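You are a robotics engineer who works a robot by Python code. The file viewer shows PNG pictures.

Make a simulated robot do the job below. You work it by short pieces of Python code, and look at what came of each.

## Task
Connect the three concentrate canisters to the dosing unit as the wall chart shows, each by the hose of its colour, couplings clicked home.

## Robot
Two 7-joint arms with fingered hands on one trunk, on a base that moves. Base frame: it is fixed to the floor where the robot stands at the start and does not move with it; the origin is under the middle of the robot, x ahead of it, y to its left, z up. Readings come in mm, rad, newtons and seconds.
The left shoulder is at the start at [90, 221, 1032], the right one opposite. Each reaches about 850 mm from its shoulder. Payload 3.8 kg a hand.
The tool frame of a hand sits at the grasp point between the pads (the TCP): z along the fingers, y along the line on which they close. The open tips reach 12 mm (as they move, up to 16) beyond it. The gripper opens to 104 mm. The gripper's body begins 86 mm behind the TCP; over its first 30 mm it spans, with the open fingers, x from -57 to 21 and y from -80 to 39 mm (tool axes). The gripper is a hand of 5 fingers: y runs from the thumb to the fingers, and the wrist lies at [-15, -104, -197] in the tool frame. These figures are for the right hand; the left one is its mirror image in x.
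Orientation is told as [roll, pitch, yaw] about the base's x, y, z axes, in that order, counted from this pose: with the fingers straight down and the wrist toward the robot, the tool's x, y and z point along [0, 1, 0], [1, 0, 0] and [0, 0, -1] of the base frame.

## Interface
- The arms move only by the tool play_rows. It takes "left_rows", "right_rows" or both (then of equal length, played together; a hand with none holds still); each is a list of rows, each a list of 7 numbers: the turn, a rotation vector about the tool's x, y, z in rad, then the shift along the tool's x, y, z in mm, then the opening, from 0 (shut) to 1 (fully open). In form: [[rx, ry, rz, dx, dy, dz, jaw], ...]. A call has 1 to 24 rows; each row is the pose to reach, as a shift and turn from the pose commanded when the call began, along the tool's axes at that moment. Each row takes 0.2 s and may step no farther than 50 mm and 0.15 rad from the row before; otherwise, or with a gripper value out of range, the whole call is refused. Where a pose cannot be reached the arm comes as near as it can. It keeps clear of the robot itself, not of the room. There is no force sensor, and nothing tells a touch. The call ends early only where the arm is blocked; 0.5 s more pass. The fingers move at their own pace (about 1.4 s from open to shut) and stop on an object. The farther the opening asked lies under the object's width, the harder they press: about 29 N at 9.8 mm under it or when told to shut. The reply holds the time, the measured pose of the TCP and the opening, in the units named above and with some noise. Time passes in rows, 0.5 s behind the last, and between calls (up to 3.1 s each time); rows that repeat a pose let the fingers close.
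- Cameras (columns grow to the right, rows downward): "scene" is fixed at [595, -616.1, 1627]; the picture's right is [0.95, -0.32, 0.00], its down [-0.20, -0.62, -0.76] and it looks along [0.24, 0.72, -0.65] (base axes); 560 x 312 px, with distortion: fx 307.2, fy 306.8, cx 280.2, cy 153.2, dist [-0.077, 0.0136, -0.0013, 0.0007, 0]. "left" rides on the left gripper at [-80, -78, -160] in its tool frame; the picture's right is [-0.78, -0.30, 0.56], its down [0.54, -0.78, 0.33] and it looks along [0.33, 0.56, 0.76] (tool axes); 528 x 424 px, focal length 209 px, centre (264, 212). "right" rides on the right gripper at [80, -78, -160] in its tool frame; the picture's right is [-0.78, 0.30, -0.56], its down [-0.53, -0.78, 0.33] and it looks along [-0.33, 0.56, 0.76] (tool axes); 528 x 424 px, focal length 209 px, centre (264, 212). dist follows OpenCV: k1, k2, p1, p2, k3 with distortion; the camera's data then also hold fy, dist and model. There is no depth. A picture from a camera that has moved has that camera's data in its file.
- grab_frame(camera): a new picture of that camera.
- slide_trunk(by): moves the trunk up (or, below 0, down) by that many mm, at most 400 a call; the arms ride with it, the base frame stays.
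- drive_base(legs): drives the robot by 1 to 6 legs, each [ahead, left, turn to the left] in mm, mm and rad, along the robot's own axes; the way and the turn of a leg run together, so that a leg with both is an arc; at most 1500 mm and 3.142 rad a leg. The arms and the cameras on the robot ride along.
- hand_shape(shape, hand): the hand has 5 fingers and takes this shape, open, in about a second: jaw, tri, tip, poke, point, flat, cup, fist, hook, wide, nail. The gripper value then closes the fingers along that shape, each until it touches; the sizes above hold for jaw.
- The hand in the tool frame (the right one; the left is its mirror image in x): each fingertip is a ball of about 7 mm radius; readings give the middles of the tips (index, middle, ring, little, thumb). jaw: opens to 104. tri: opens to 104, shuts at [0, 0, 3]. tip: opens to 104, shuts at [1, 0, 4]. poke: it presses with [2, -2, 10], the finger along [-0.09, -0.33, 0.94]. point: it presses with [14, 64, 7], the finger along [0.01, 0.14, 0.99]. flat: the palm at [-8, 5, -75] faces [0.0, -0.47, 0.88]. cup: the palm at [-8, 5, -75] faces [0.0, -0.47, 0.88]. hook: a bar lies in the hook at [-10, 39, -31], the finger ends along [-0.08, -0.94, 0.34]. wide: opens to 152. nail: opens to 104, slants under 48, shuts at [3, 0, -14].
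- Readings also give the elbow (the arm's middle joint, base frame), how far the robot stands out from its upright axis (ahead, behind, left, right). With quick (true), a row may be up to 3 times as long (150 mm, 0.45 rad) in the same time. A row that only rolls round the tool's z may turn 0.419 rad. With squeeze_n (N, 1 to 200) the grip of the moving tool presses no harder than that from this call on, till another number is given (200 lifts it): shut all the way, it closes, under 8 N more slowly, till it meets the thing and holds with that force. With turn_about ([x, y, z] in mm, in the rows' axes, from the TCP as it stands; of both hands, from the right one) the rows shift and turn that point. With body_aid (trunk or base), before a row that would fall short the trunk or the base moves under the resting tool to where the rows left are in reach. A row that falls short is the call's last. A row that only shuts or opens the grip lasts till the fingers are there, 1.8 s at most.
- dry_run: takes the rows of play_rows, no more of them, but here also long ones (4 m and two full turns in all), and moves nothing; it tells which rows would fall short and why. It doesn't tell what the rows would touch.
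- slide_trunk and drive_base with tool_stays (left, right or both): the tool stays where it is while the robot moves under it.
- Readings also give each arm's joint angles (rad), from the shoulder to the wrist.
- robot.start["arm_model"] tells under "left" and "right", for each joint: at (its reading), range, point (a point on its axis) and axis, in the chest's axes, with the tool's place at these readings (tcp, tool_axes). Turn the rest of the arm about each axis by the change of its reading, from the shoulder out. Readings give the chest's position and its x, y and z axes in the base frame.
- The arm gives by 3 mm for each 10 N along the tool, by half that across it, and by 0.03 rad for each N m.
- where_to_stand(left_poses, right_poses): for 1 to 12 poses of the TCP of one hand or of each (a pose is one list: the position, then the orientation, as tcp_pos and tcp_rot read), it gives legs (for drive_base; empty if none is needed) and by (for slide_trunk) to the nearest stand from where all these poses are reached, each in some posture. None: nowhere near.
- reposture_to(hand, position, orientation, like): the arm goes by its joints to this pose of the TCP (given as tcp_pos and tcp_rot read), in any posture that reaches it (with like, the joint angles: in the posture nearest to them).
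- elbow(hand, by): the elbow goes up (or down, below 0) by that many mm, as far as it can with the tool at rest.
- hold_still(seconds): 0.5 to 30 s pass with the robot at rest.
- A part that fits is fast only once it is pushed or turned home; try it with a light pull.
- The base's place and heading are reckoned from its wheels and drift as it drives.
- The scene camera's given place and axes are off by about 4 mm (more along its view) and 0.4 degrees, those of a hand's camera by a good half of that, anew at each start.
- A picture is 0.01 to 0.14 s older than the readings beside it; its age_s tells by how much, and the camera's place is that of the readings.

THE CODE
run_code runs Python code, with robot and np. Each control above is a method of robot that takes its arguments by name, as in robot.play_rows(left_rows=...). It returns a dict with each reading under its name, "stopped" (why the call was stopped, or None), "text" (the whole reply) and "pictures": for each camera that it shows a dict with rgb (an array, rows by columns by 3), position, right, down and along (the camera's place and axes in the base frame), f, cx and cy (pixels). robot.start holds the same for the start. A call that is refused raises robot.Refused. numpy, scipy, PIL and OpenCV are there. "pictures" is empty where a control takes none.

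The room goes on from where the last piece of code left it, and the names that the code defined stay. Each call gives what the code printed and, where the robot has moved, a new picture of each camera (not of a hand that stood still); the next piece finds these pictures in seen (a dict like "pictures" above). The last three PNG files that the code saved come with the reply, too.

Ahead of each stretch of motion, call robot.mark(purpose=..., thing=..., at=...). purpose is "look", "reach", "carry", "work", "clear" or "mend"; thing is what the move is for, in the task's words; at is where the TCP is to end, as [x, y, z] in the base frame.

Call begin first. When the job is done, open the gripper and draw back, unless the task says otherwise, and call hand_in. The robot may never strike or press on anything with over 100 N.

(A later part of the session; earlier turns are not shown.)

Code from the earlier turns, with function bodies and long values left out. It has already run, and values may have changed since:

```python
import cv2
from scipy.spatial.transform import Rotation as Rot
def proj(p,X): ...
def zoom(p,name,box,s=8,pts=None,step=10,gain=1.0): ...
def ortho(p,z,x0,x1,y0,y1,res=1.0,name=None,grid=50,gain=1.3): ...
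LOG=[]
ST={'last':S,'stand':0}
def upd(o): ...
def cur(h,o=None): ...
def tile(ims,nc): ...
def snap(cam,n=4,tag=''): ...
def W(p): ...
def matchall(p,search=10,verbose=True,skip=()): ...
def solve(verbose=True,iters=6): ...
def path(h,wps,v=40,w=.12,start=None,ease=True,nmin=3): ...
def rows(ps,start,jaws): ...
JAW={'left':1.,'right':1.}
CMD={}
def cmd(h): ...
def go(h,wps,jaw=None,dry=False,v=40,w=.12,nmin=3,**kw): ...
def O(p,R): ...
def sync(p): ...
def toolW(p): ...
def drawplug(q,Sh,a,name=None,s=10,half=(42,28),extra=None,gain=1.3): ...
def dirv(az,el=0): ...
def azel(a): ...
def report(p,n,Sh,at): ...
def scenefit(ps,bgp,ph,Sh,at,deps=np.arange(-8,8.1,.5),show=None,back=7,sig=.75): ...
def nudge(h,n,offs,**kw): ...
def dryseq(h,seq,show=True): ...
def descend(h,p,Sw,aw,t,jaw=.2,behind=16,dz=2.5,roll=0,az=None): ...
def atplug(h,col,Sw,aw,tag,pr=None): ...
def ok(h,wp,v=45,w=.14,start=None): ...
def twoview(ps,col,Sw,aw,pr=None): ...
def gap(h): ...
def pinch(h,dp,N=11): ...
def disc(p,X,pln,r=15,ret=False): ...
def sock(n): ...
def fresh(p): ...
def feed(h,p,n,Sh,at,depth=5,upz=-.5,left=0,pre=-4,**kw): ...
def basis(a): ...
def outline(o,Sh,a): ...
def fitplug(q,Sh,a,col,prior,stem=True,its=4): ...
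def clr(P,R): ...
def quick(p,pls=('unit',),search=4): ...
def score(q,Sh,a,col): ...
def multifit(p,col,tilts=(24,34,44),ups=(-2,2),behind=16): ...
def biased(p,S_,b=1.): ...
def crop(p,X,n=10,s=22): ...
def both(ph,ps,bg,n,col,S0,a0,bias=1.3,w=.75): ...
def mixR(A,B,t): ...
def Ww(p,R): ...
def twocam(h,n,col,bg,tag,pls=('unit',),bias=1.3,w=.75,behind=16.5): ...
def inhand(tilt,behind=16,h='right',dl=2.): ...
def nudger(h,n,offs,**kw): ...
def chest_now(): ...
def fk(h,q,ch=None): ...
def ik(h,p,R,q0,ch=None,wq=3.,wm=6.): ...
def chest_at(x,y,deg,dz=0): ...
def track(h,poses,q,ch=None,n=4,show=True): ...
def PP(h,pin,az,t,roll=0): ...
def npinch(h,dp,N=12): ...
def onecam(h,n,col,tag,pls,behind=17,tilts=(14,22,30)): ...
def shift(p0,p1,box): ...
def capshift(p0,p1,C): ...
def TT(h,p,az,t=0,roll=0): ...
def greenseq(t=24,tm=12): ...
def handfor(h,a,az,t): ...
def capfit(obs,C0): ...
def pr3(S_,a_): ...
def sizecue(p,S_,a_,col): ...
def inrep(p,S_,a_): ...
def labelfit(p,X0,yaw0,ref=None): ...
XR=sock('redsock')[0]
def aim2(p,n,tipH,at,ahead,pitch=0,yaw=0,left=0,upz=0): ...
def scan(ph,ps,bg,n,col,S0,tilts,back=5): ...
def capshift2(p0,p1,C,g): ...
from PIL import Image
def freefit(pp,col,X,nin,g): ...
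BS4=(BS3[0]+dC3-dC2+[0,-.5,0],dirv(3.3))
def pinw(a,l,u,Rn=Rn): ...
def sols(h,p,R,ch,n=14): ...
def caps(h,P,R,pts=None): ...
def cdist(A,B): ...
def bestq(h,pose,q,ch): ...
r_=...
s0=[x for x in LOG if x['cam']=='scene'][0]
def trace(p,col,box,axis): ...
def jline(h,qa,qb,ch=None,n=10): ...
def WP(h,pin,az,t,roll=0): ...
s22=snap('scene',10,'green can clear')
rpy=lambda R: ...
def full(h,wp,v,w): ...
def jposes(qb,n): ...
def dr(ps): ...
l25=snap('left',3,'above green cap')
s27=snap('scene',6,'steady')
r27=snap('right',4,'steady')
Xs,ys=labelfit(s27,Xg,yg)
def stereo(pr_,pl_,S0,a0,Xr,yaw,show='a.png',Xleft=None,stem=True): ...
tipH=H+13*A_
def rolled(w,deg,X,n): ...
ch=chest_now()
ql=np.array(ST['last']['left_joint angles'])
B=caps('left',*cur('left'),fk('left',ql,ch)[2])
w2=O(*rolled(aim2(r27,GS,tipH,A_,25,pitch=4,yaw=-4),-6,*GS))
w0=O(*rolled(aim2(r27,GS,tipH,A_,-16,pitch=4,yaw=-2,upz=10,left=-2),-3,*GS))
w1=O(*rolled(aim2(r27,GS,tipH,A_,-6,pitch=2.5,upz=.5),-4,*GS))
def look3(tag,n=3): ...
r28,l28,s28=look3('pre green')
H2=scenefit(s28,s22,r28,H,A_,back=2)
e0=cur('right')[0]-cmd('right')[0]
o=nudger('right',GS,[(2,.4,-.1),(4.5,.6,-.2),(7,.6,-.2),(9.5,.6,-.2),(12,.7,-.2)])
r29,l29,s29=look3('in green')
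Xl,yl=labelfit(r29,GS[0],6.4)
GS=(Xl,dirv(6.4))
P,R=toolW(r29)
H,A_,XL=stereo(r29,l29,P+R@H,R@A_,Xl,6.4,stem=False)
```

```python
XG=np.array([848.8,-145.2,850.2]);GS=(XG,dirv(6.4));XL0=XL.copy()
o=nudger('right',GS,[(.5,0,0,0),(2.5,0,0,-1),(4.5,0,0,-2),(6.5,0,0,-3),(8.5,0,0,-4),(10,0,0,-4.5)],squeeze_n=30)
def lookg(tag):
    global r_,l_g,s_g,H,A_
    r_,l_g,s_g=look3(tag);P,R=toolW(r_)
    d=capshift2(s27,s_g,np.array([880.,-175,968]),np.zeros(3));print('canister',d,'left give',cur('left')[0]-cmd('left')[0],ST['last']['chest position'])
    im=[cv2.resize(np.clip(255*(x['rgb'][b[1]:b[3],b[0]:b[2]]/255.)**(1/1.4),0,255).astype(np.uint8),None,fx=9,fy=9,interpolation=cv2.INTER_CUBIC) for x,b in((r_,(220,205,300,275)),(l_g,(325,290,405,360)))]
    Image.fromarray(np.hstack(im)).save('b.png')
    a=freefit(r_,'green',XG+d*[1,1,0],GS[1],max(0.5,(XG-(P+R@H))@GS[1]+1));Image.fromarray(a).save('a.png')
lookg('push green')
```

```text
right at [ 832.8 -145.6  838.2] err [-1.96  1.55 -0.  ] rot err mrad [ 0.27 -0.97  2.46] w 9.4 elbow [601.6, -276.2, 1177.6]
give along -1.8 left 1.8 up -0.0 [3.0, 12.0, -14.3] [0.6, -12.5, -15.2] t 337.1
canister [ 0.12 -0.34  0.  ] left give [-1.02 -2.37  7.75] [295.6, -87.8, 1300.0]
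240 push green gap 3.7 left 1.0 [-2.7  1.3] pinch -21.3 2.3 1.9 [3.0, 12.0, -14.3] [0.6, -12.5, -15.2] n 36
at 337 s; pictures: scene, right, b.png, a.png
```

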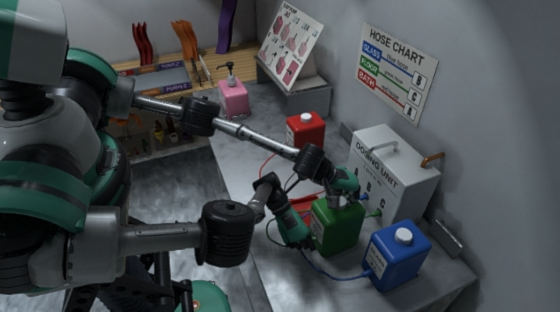

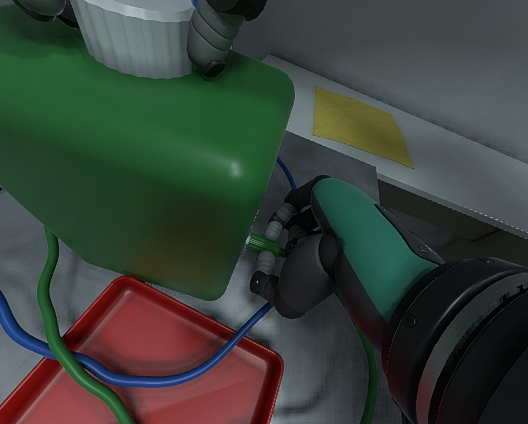

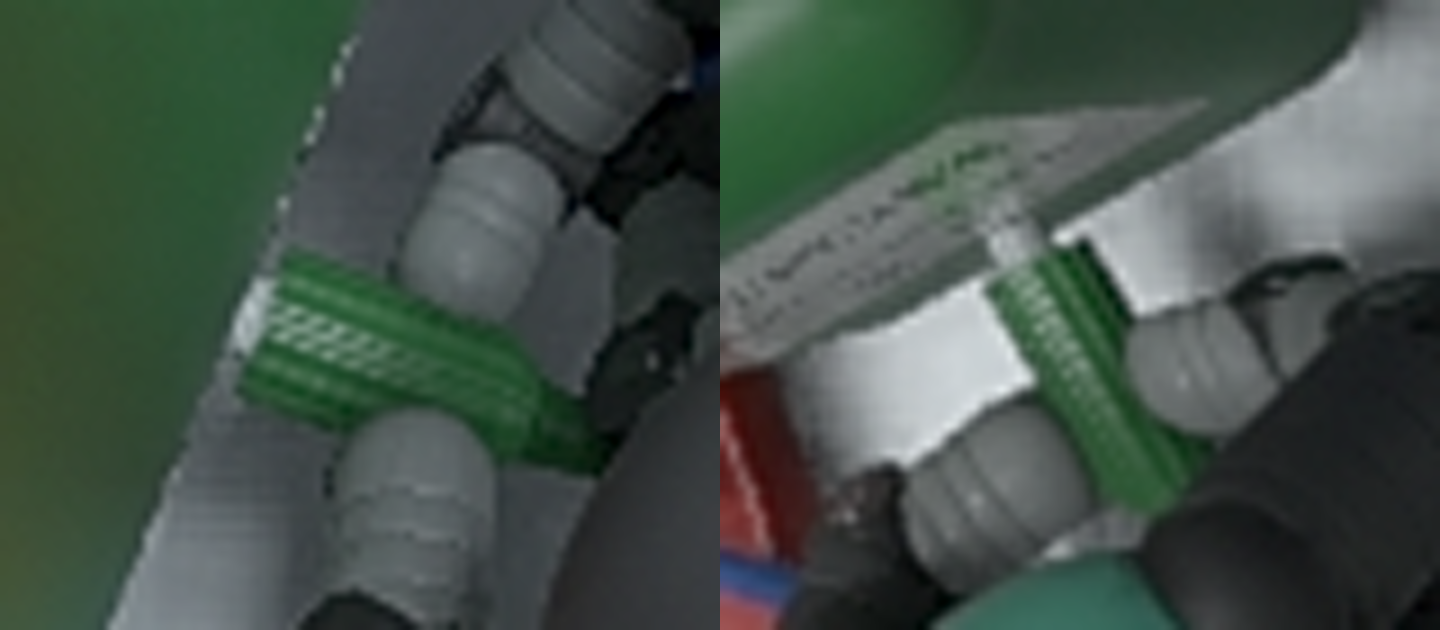

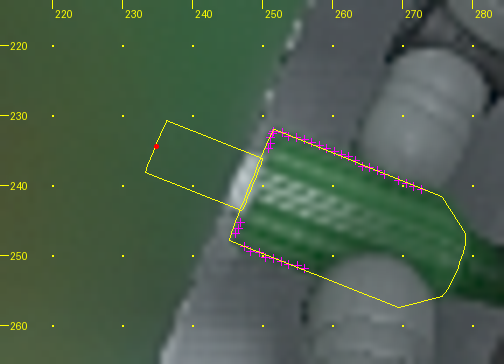

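```python
o=nudger('right',GS,[(1,-.7,0,0),(3,-1.5,0,-.5),(5,-2,0,-1),(7,-2.4,0,-1.5),(8.5,-2.7,0,-1.5)],squeeze_n=30)
lookg('push green2')
```

```text
right at [ 839.4 -147.3  839.2] err [-4.06  1.7   1.  ] rot err mrad [2.23 0.06 2.58] w 9.5 elbow [597.7, -275.9, 1169.7]
give along -3.9 left 2.1 up 1.0 [3.0, 12.0, -14.3] [0.2, -12.6, -16.3] t 338.6
canister [ 1.95 -0.37 -0.  ] left give [-0.12 -2.37  7.85] [295.3, -87.6, 1299.6]
243 push green2 gap 0.5 left 0.4 [-1.69  1.02] pinch -16.9 1.4 2.3 [3.0, 12.0, -14.3] [0.2, -12.6, -16.3] n 10
at 339 s; pictures: scene, right, b.png, a.png
```

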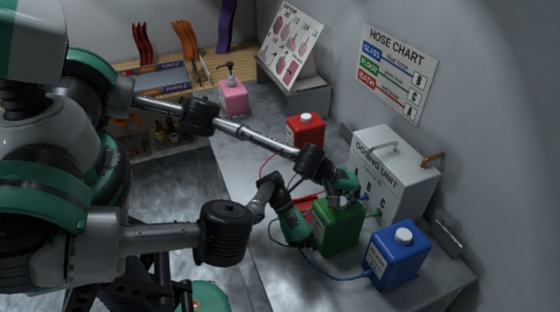

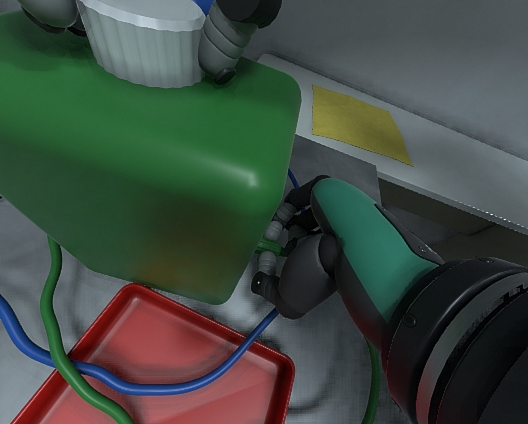

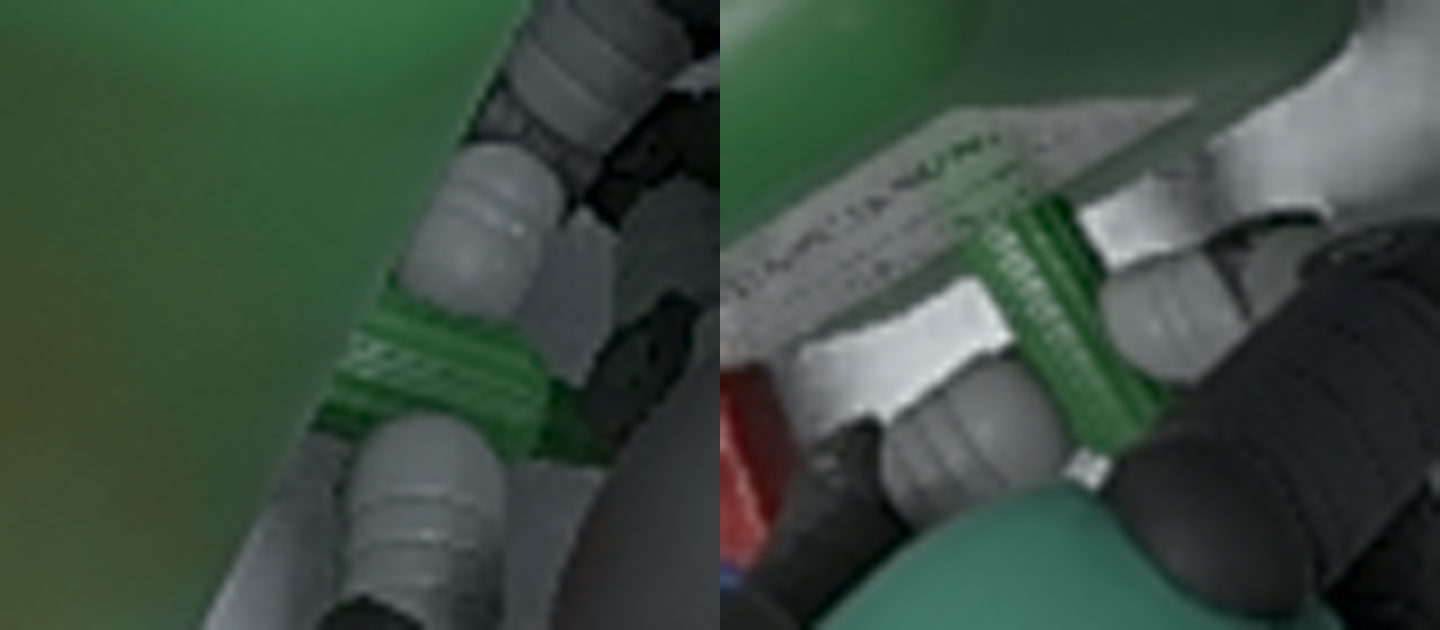

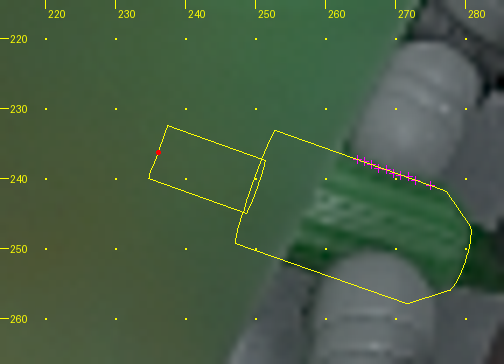

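```python
o=nudger('right',GS,[(1.5,-.3,0),(2.5,-.5,0),(2.5,-.5,0),(-1,.6,.3),(-4.5,1.8,.7),(-7,2.5,1),(-9,3,1.2)],squeeze_n=30)
lookg('pull green')
```

```text
right at [ 839.5 -147.4  839.6] err [ 5.31 -0.4   0.2 ] rot err mrad [-0.7  -3.98  2.85] w 8.1 elbow [596.0, -277.8, 1163.8]
give along 5.2 left -1.0 up 0.2 [4.3, 11.9, -13.2] [0.7, -11.9, -15.2] t 340.3
canister [ 3.53 -0.39  0.  ] left give [ 2.68 -2.37  7.95] [299.1, -85.0, 1297.9]
246 pull green gap 0.5 left 0.6 [-1.17  0.72] pinch -17.7 1.7 3.1 [4.3, 11.9, -13.2] [0.7, -11.9, -15.2] n 12
at 340 s; pictures: scene, b.png, a.png
```

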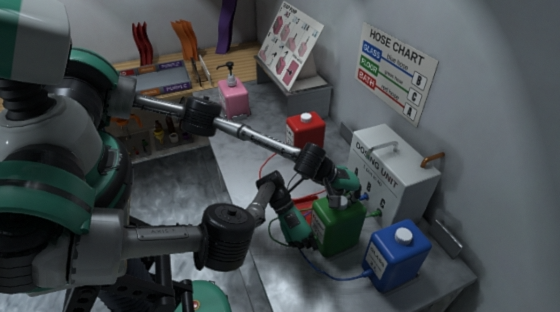

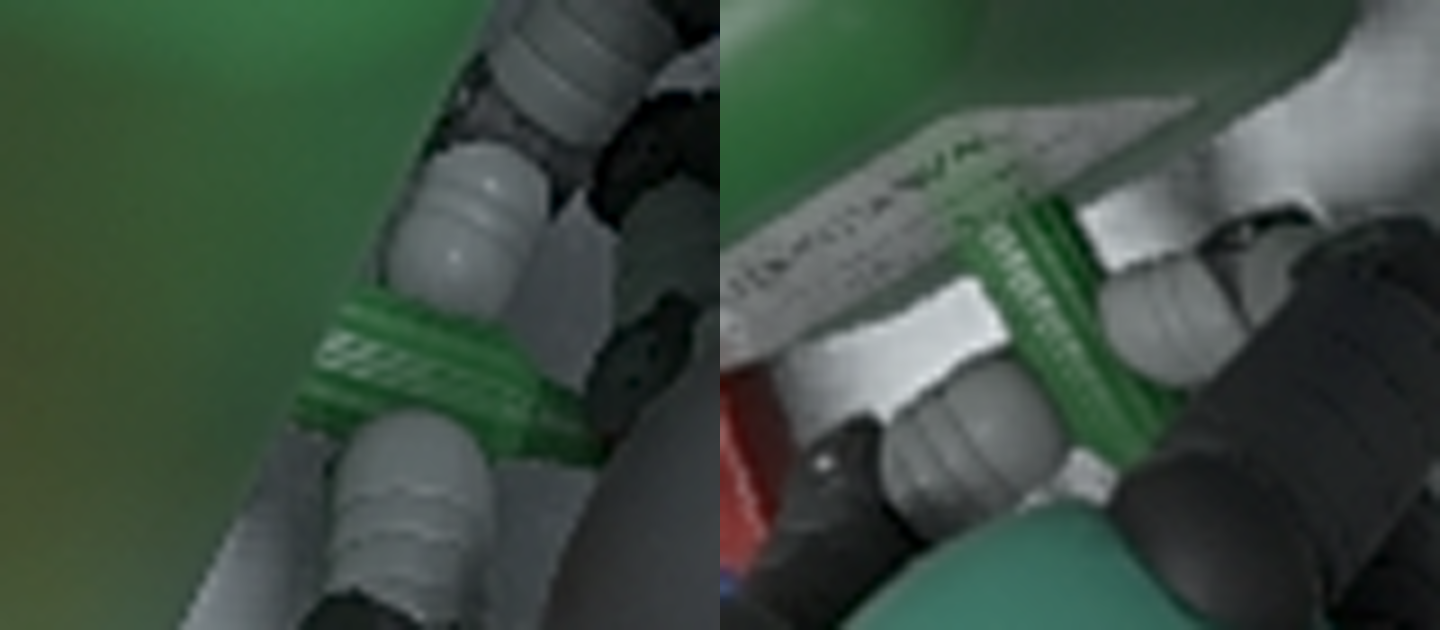

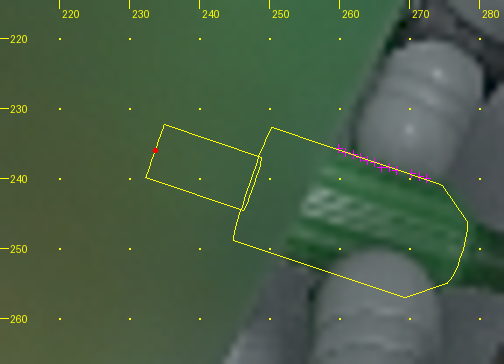

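```python
sr,sl=cmd('right'),cmd('left');cr,cl=cur('right'),cur('left')
r0=(cr[0]-[1,0,0],sr[1]);l0=(cl[0]+[-1,0.5,0.5],sl[1])
wr=[(r0[0]+[-8,-1,22],sr[1]),(r0[0]+[-45,-8,60],sr[1]),WP('right',(680,-200,975),-15,22)]
wl=[(l0[0]+[0,0,35],sl[1]),(l0[0]+[-8,12,95],sl[1]),O(*TT('left',(770,110,1130),-90,0))]
pr_=path('right',wr,v=24,w=.1,start=r0);pl_=path('left',wl,v=32,w=.1,start=l0)
n=max(len(pr_),len(pl_));pr_+= [pr_[-1]]*(n-len(pr_));pl_+=[pl_[-1]]*(n-len(pl_))
mid=lambda a,b:((a[0]+b[0])/2,a[1])
pr_=[mid(sr,r0),r0,r0,r0]+pr_;pl_=[mid(sl,l0),l0,l0,l0]+pl_
jr=[0]+[.26]*(len(pr_)-1);jl=[0]+[.48]*(len(pl_)-1)
print(len(pr_),min(cdist(caps('right',*a),caps('left',*b)) for a,b in zip(pr_,pl_)))
kw=dict(right_rows=rows(pr_,sr,jr),left_rows=rows(pl_,sl,jl))
t=robot.dry_run(**kw)['text'];print(t[:300])
if 'every row' in t:
    robot.mark(purpose='clear',thing='green hose coupling and green canister',at=list(wr[-1][0]))
    o=upd(robot.play_rows(**kw));JAW['right']=.26;JAW['left']=.48;CMD['right']=pr_[-1];CMD['left']=pl_[-1]
    print(o['stopped'],o['right_tcp_pos'],o['left_tcp_pos'],o['right_gripper_width'],o['left_gripper_width'],o['time_s'])
```

```text
18 (27, 2, 4)
every row is in reach
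left fingertips at the last pose, as now bent (base frame): [[796.0, 105.0, 1126.0], [799.0, 122.0, 1126.0], [791.0, 139.0, 1130.0], [793.0, 154.0, 1142.0], [752.0, 112.0, 1127.0]]
right fingertips at the last pose, as now bent (base frame): [[683.0, -212.0, 974.0], [658.0, -19
None [687.1, -200.5, 959.9] [774.7, 112.2, 1129.6] 27.6 74.1 344.9
at 345 s; pictures: scene, right, left
```

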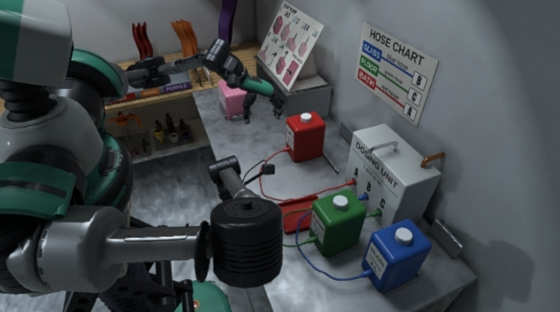

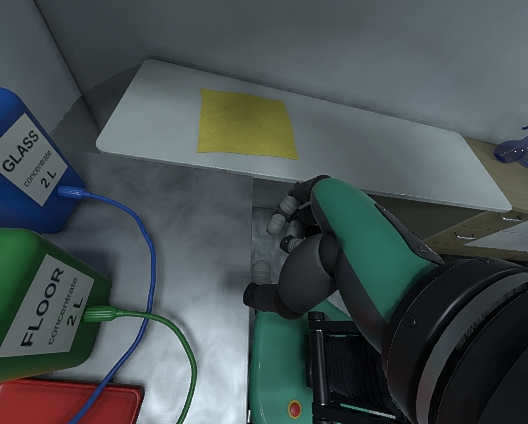

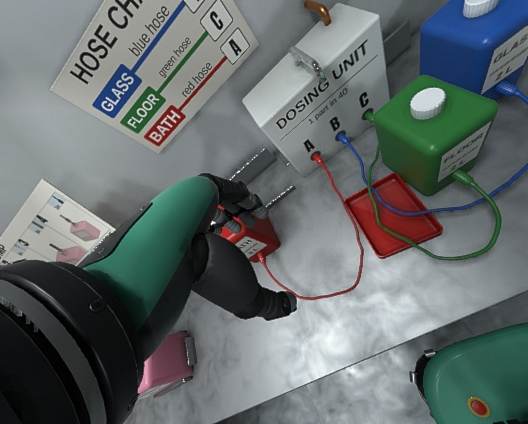

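```python
sF=snap('scene',12,'final');lF=snap('left',6,'final');rF=snap('right',6,'final')
matchall(lF,6,True,skip=('red',));solve(False,iters=3)
for nme,C0,g in(('blue',(978.,-282,987.5),(40,-6,0)),('green',(917.,-129,987.5),(0,-9,0)),('red',(980.,278,987.5),(0,0,0))):
    print(nme,'cap shift from start',capshift2(s0,sF,np.array(C0),np.array(g,float)))
ims=[]
def gapfit(pp,col,X,nin):
    q=W(pp);l_=np.cross([0,0,1.],nin)
    pr=lambda A,b:[(A+b*((X-A)@nin)/(b@nin)-X)[2]/.3,b[2]/.02]
    S_,a_,E=fitplug(q,X-nin*.5,nin.copy(),col,pr,stem=False,its=4)
    print(pp['i'],pp['cam'],pp['tag'],col,'gap %.1f left %.1f'%((X-S_)@nin,(S_-X)@l_),azel(a_)-azel(nin));ims.append(drawplug(q,S_,a_,None,s=12,half=(20,15),extra=E,gain=1.5))
for pp in(lF,l25):
    for n_,c in(('A','red'),('B','blue'),('C','green')): gapfit(pp,c,*sock(n_))
Xf,yf=labelfit(rF,XG+[3.5,0,0],6.4);gapfit(rF,'green',Xf,dirv(yf))
Xb_,yb_=labelfit(rF,BS4[0]+[0,1,0],3.3);gapfit(rF,'blue',Xb_,dirv(yb_))
gapfit(LOG[215],'red',XR+[1,0,0],dirv(2.3))
Image.fromarray(tile(ims,3)).save('a.png')
A=ortho(W(LOG[4]),822,740,960,-140,120,res=.4,grid=20);B=ortho(W(lF),822,740,960,-140,120,res=.4,grid=20)
Image.fromarray(np.hstack([np.array(A),np.array(B)])).save('b.png')
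Image.fromarray(np.vstack([cv2.resize(x['rgb'],None,fx=2.4,fy=2.4,interpolation=cv2.INTER_CUBIC) for x in(s0,sF)])).save('c.png')
```

```text
250 left final {'unit': 11, 'wall': 5, 'table': 2}
blue cap shift from start [39.48 -5.9   0.  ]
green cap shift from start [-1.05 -9.03  0.  ]
red cap shift from start [ 1.21 -0.82  0.  ]
250 left final red gap 0.7 left 0.4 [ 0.18 -0.01]
250 left final blue gap 0.9 left -0.1 [-1.69  0.01]
250 left final green gap 1.1 left -0.2 [-4.22 -0.  ]
225 left above green cap red gap 0.8 left 1.7 [0.64 0.01]
225 left above green cap blue gap 1.2 left 1.2 [-0.39  0.01]
225 left above green cap green gap 1.3 left 0.8 [-2.19  0.  ]
label [-1.28  0.37 -0.09] 0.9599032805392719
251 right final green gap 0.5 left 0.5 [ 1.09 -0.03]
label [-2.29  0.15  0.99] 0.9532674407265679
251 right final blue gap 1.1 left -0.0 [-2.31 -0.03]
215 right pinch green end red gap 0.2 left -2.3 [1.14 0.08]
at 345 s; pictures: a.png, b.png, c.png
```

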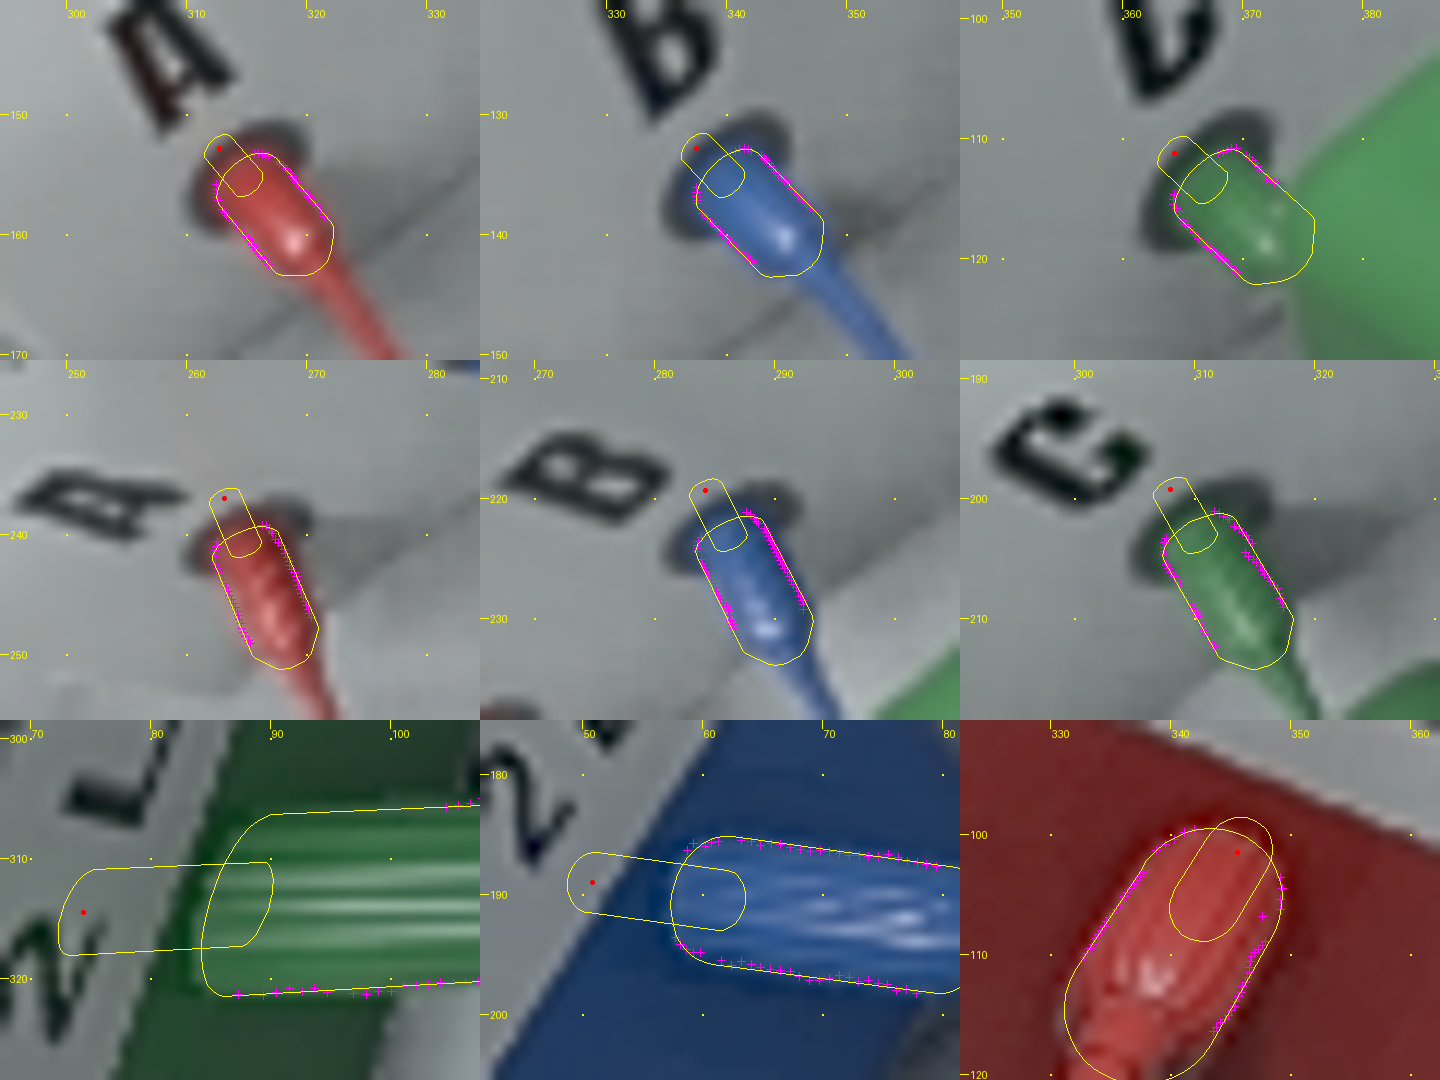

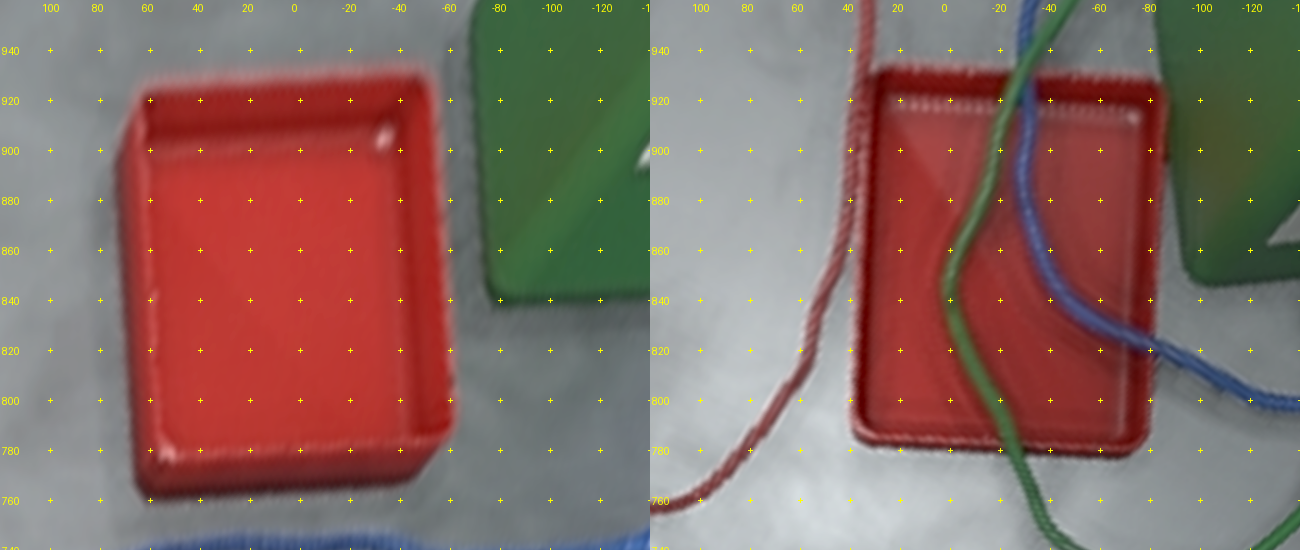

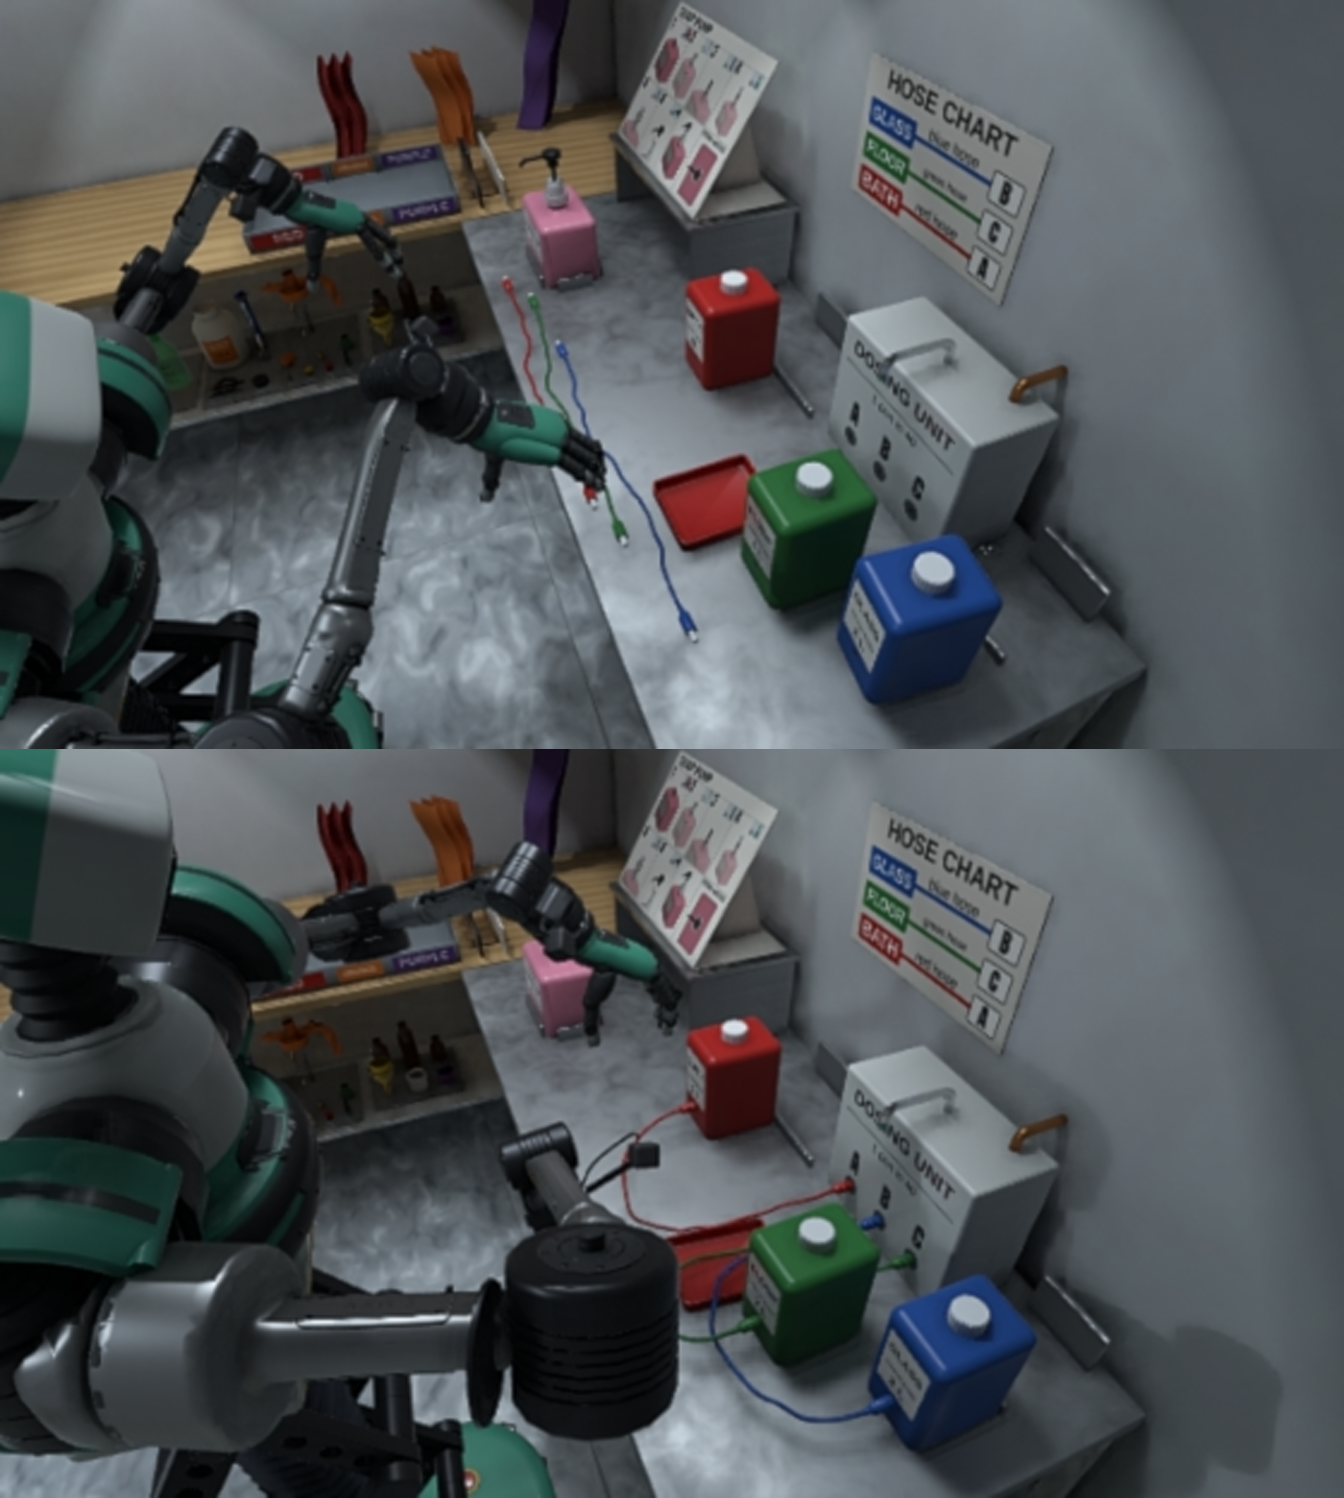

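```python
sc_=[x for x in LOG if x['cam']=='scene' and 96<=x['i']<=165];print([(x['i'],x['tag']) for x in sc_])
def crop(x,n_): 
    k=proj(W(sF),sock(n_)[0]-sock(n_)[1]*10).round().astype(int);return x['rgb'][k[1]-8:k[1]+8,k[0]-11:k[0]+9]
sel=[sc_[i] for i in np.linspace(0,len(sc_)-1,7).round().astype(int)]+[sF]
Image.fromarray(np.vstack([np.hstack([cv2.resize(crop(x,n_),None,fx=10,fy=10,interpolation=cv2.INTER_CUBIC) for x in sel]) for n_ in 'ABC'])).save('a.png')
b=crop(sF,'C').astype(np.float32);g=lambda I:(I[...,1]-(I[...,0]+I[...,2])/2)[3:13,7:20]
for x in sc_:
    a=crop(x,'C').astype(np.float32)
    try:
        cc,M=cv2.findTransformECC(g(a),g(b),np.eye(2,3,dtype=np.float32),cv2.MOTION_TRANSLATION,(3,100,1e-5),None,1)
        if cc>.93: print(x['i'],x['tag'],'C shift px',M[:,2].round(2),round(cc,3))
    except Exception: pass
print('px per mm along the axis',proj(W(sF),sock('C')[0])-proj(W(sF),sock('C')[0]-sock('C')[1]))
```

```text
[(96, 'C done'), (100, 'bg A'), (102, 'before A'), (104, 'red fell'), (109, 'before A'), (112, 'at A'), (114, 'in A'), (116, 'in A'), (118, 'regrip A'), (120, 'nail'), (124, 'before A'), (127, 'in A'), (133, 'A done'), (135, 'hover red end'), (139, 'before redsock'), (141, 'in redsock'), (143, 'pushed redsock'), (145, 'pushed redsock2'), (147, 'pushed redsock3'), (150, 'pull redsock'), (152, 'over tray'), (154, 'tray back'), (155, 'tray back'), (158, 'tray left'), (160, 'can back'), (163, 'above can'), (165, 'hover blue end')]
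100 bg A C shift px [-0.1  -0.19] 0.997
102 before A C shift px [-0.05 -0.18] 0.997
104 red fell C shift px [-0.09 -0.18] 0.997
109 before A C shift px [-0.09 -0.18] 0.997
112 at A C shift px [-0.11 -0.16] 0.997
114 in A C shift px [-0.07 -0.16] 0.998
116 in A C shift px [-0.09 -0.18] 0.997
118 regrip A C shift px [-0.08 -0.21] 0.997
120 nail C shift px [-0.08 -0.16] 0.997
124 before A C shift px [-0.04 -0.12] 0.997
127 in A C shift px [-0.05 -0.17] 0.997
133 A done C shift px [-0.07 -0.15] 0.997
135 hover red end C shift px [-0.08 -0.19] 0.996
139 before redsock C shift px [-0.07 -0.22] 0.997
141 in redsock C shift px [-0.09 -0.22] 0.996
143 pushed redsock C shift px [-0.08 -0.19] 0.997
145 pushed redsock2 C shift px [-0.07 -0.22] 0.997
147 pushed redsock3 C shift px [-0.08 -0.19] 0.996
150 pull redsock C shift px [-0.09 -0.22] 0.997
152 over tray C shift px [-0.09 -0.23] 0.997
154 tray back C shift px [0.1  0.22] 0.997
155 tray back C shift px [0.05 0.18] 0.998
158 tray left C shift px [-0.05 -0.05] 0.998
160 can back C shift px [-0.02 -0.02] 0.998
163 above can C shift px [ 0.01 -0.07] 0.997
165 hover blue end C shift px [ 0.02 -0.03] 0.998
px per mm along the axis [ 0.26 -0.1 ]
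at 345 s; pictures: a.png
```

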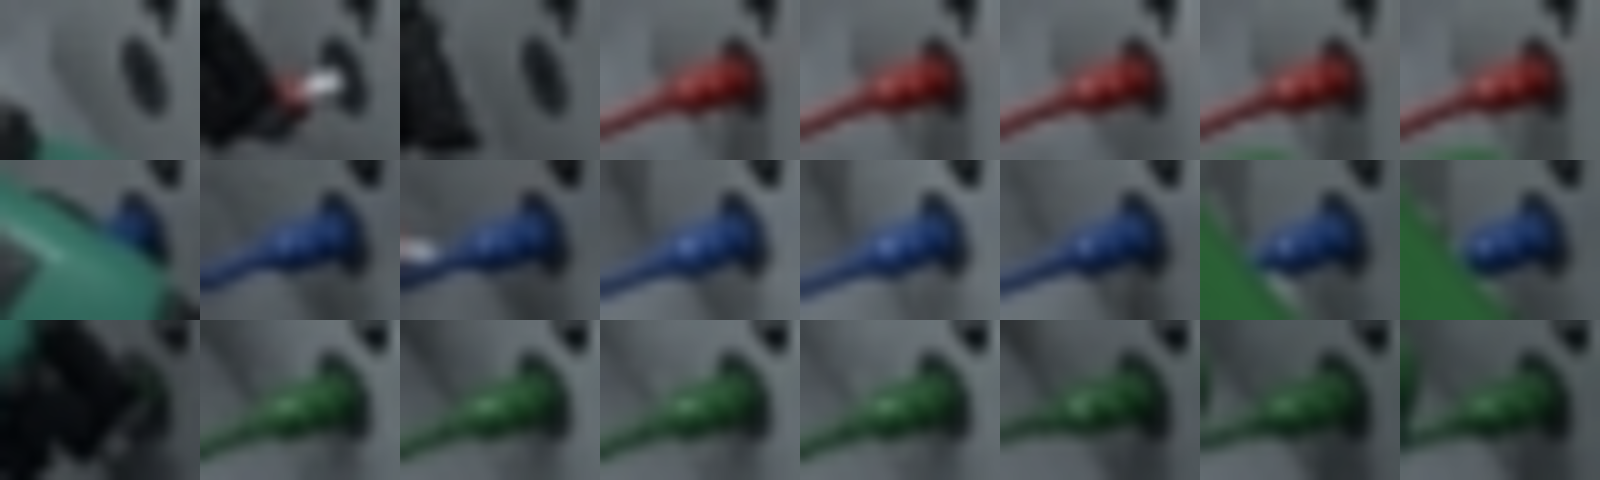

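Request:
hand_in()

```text
Handed in.
```

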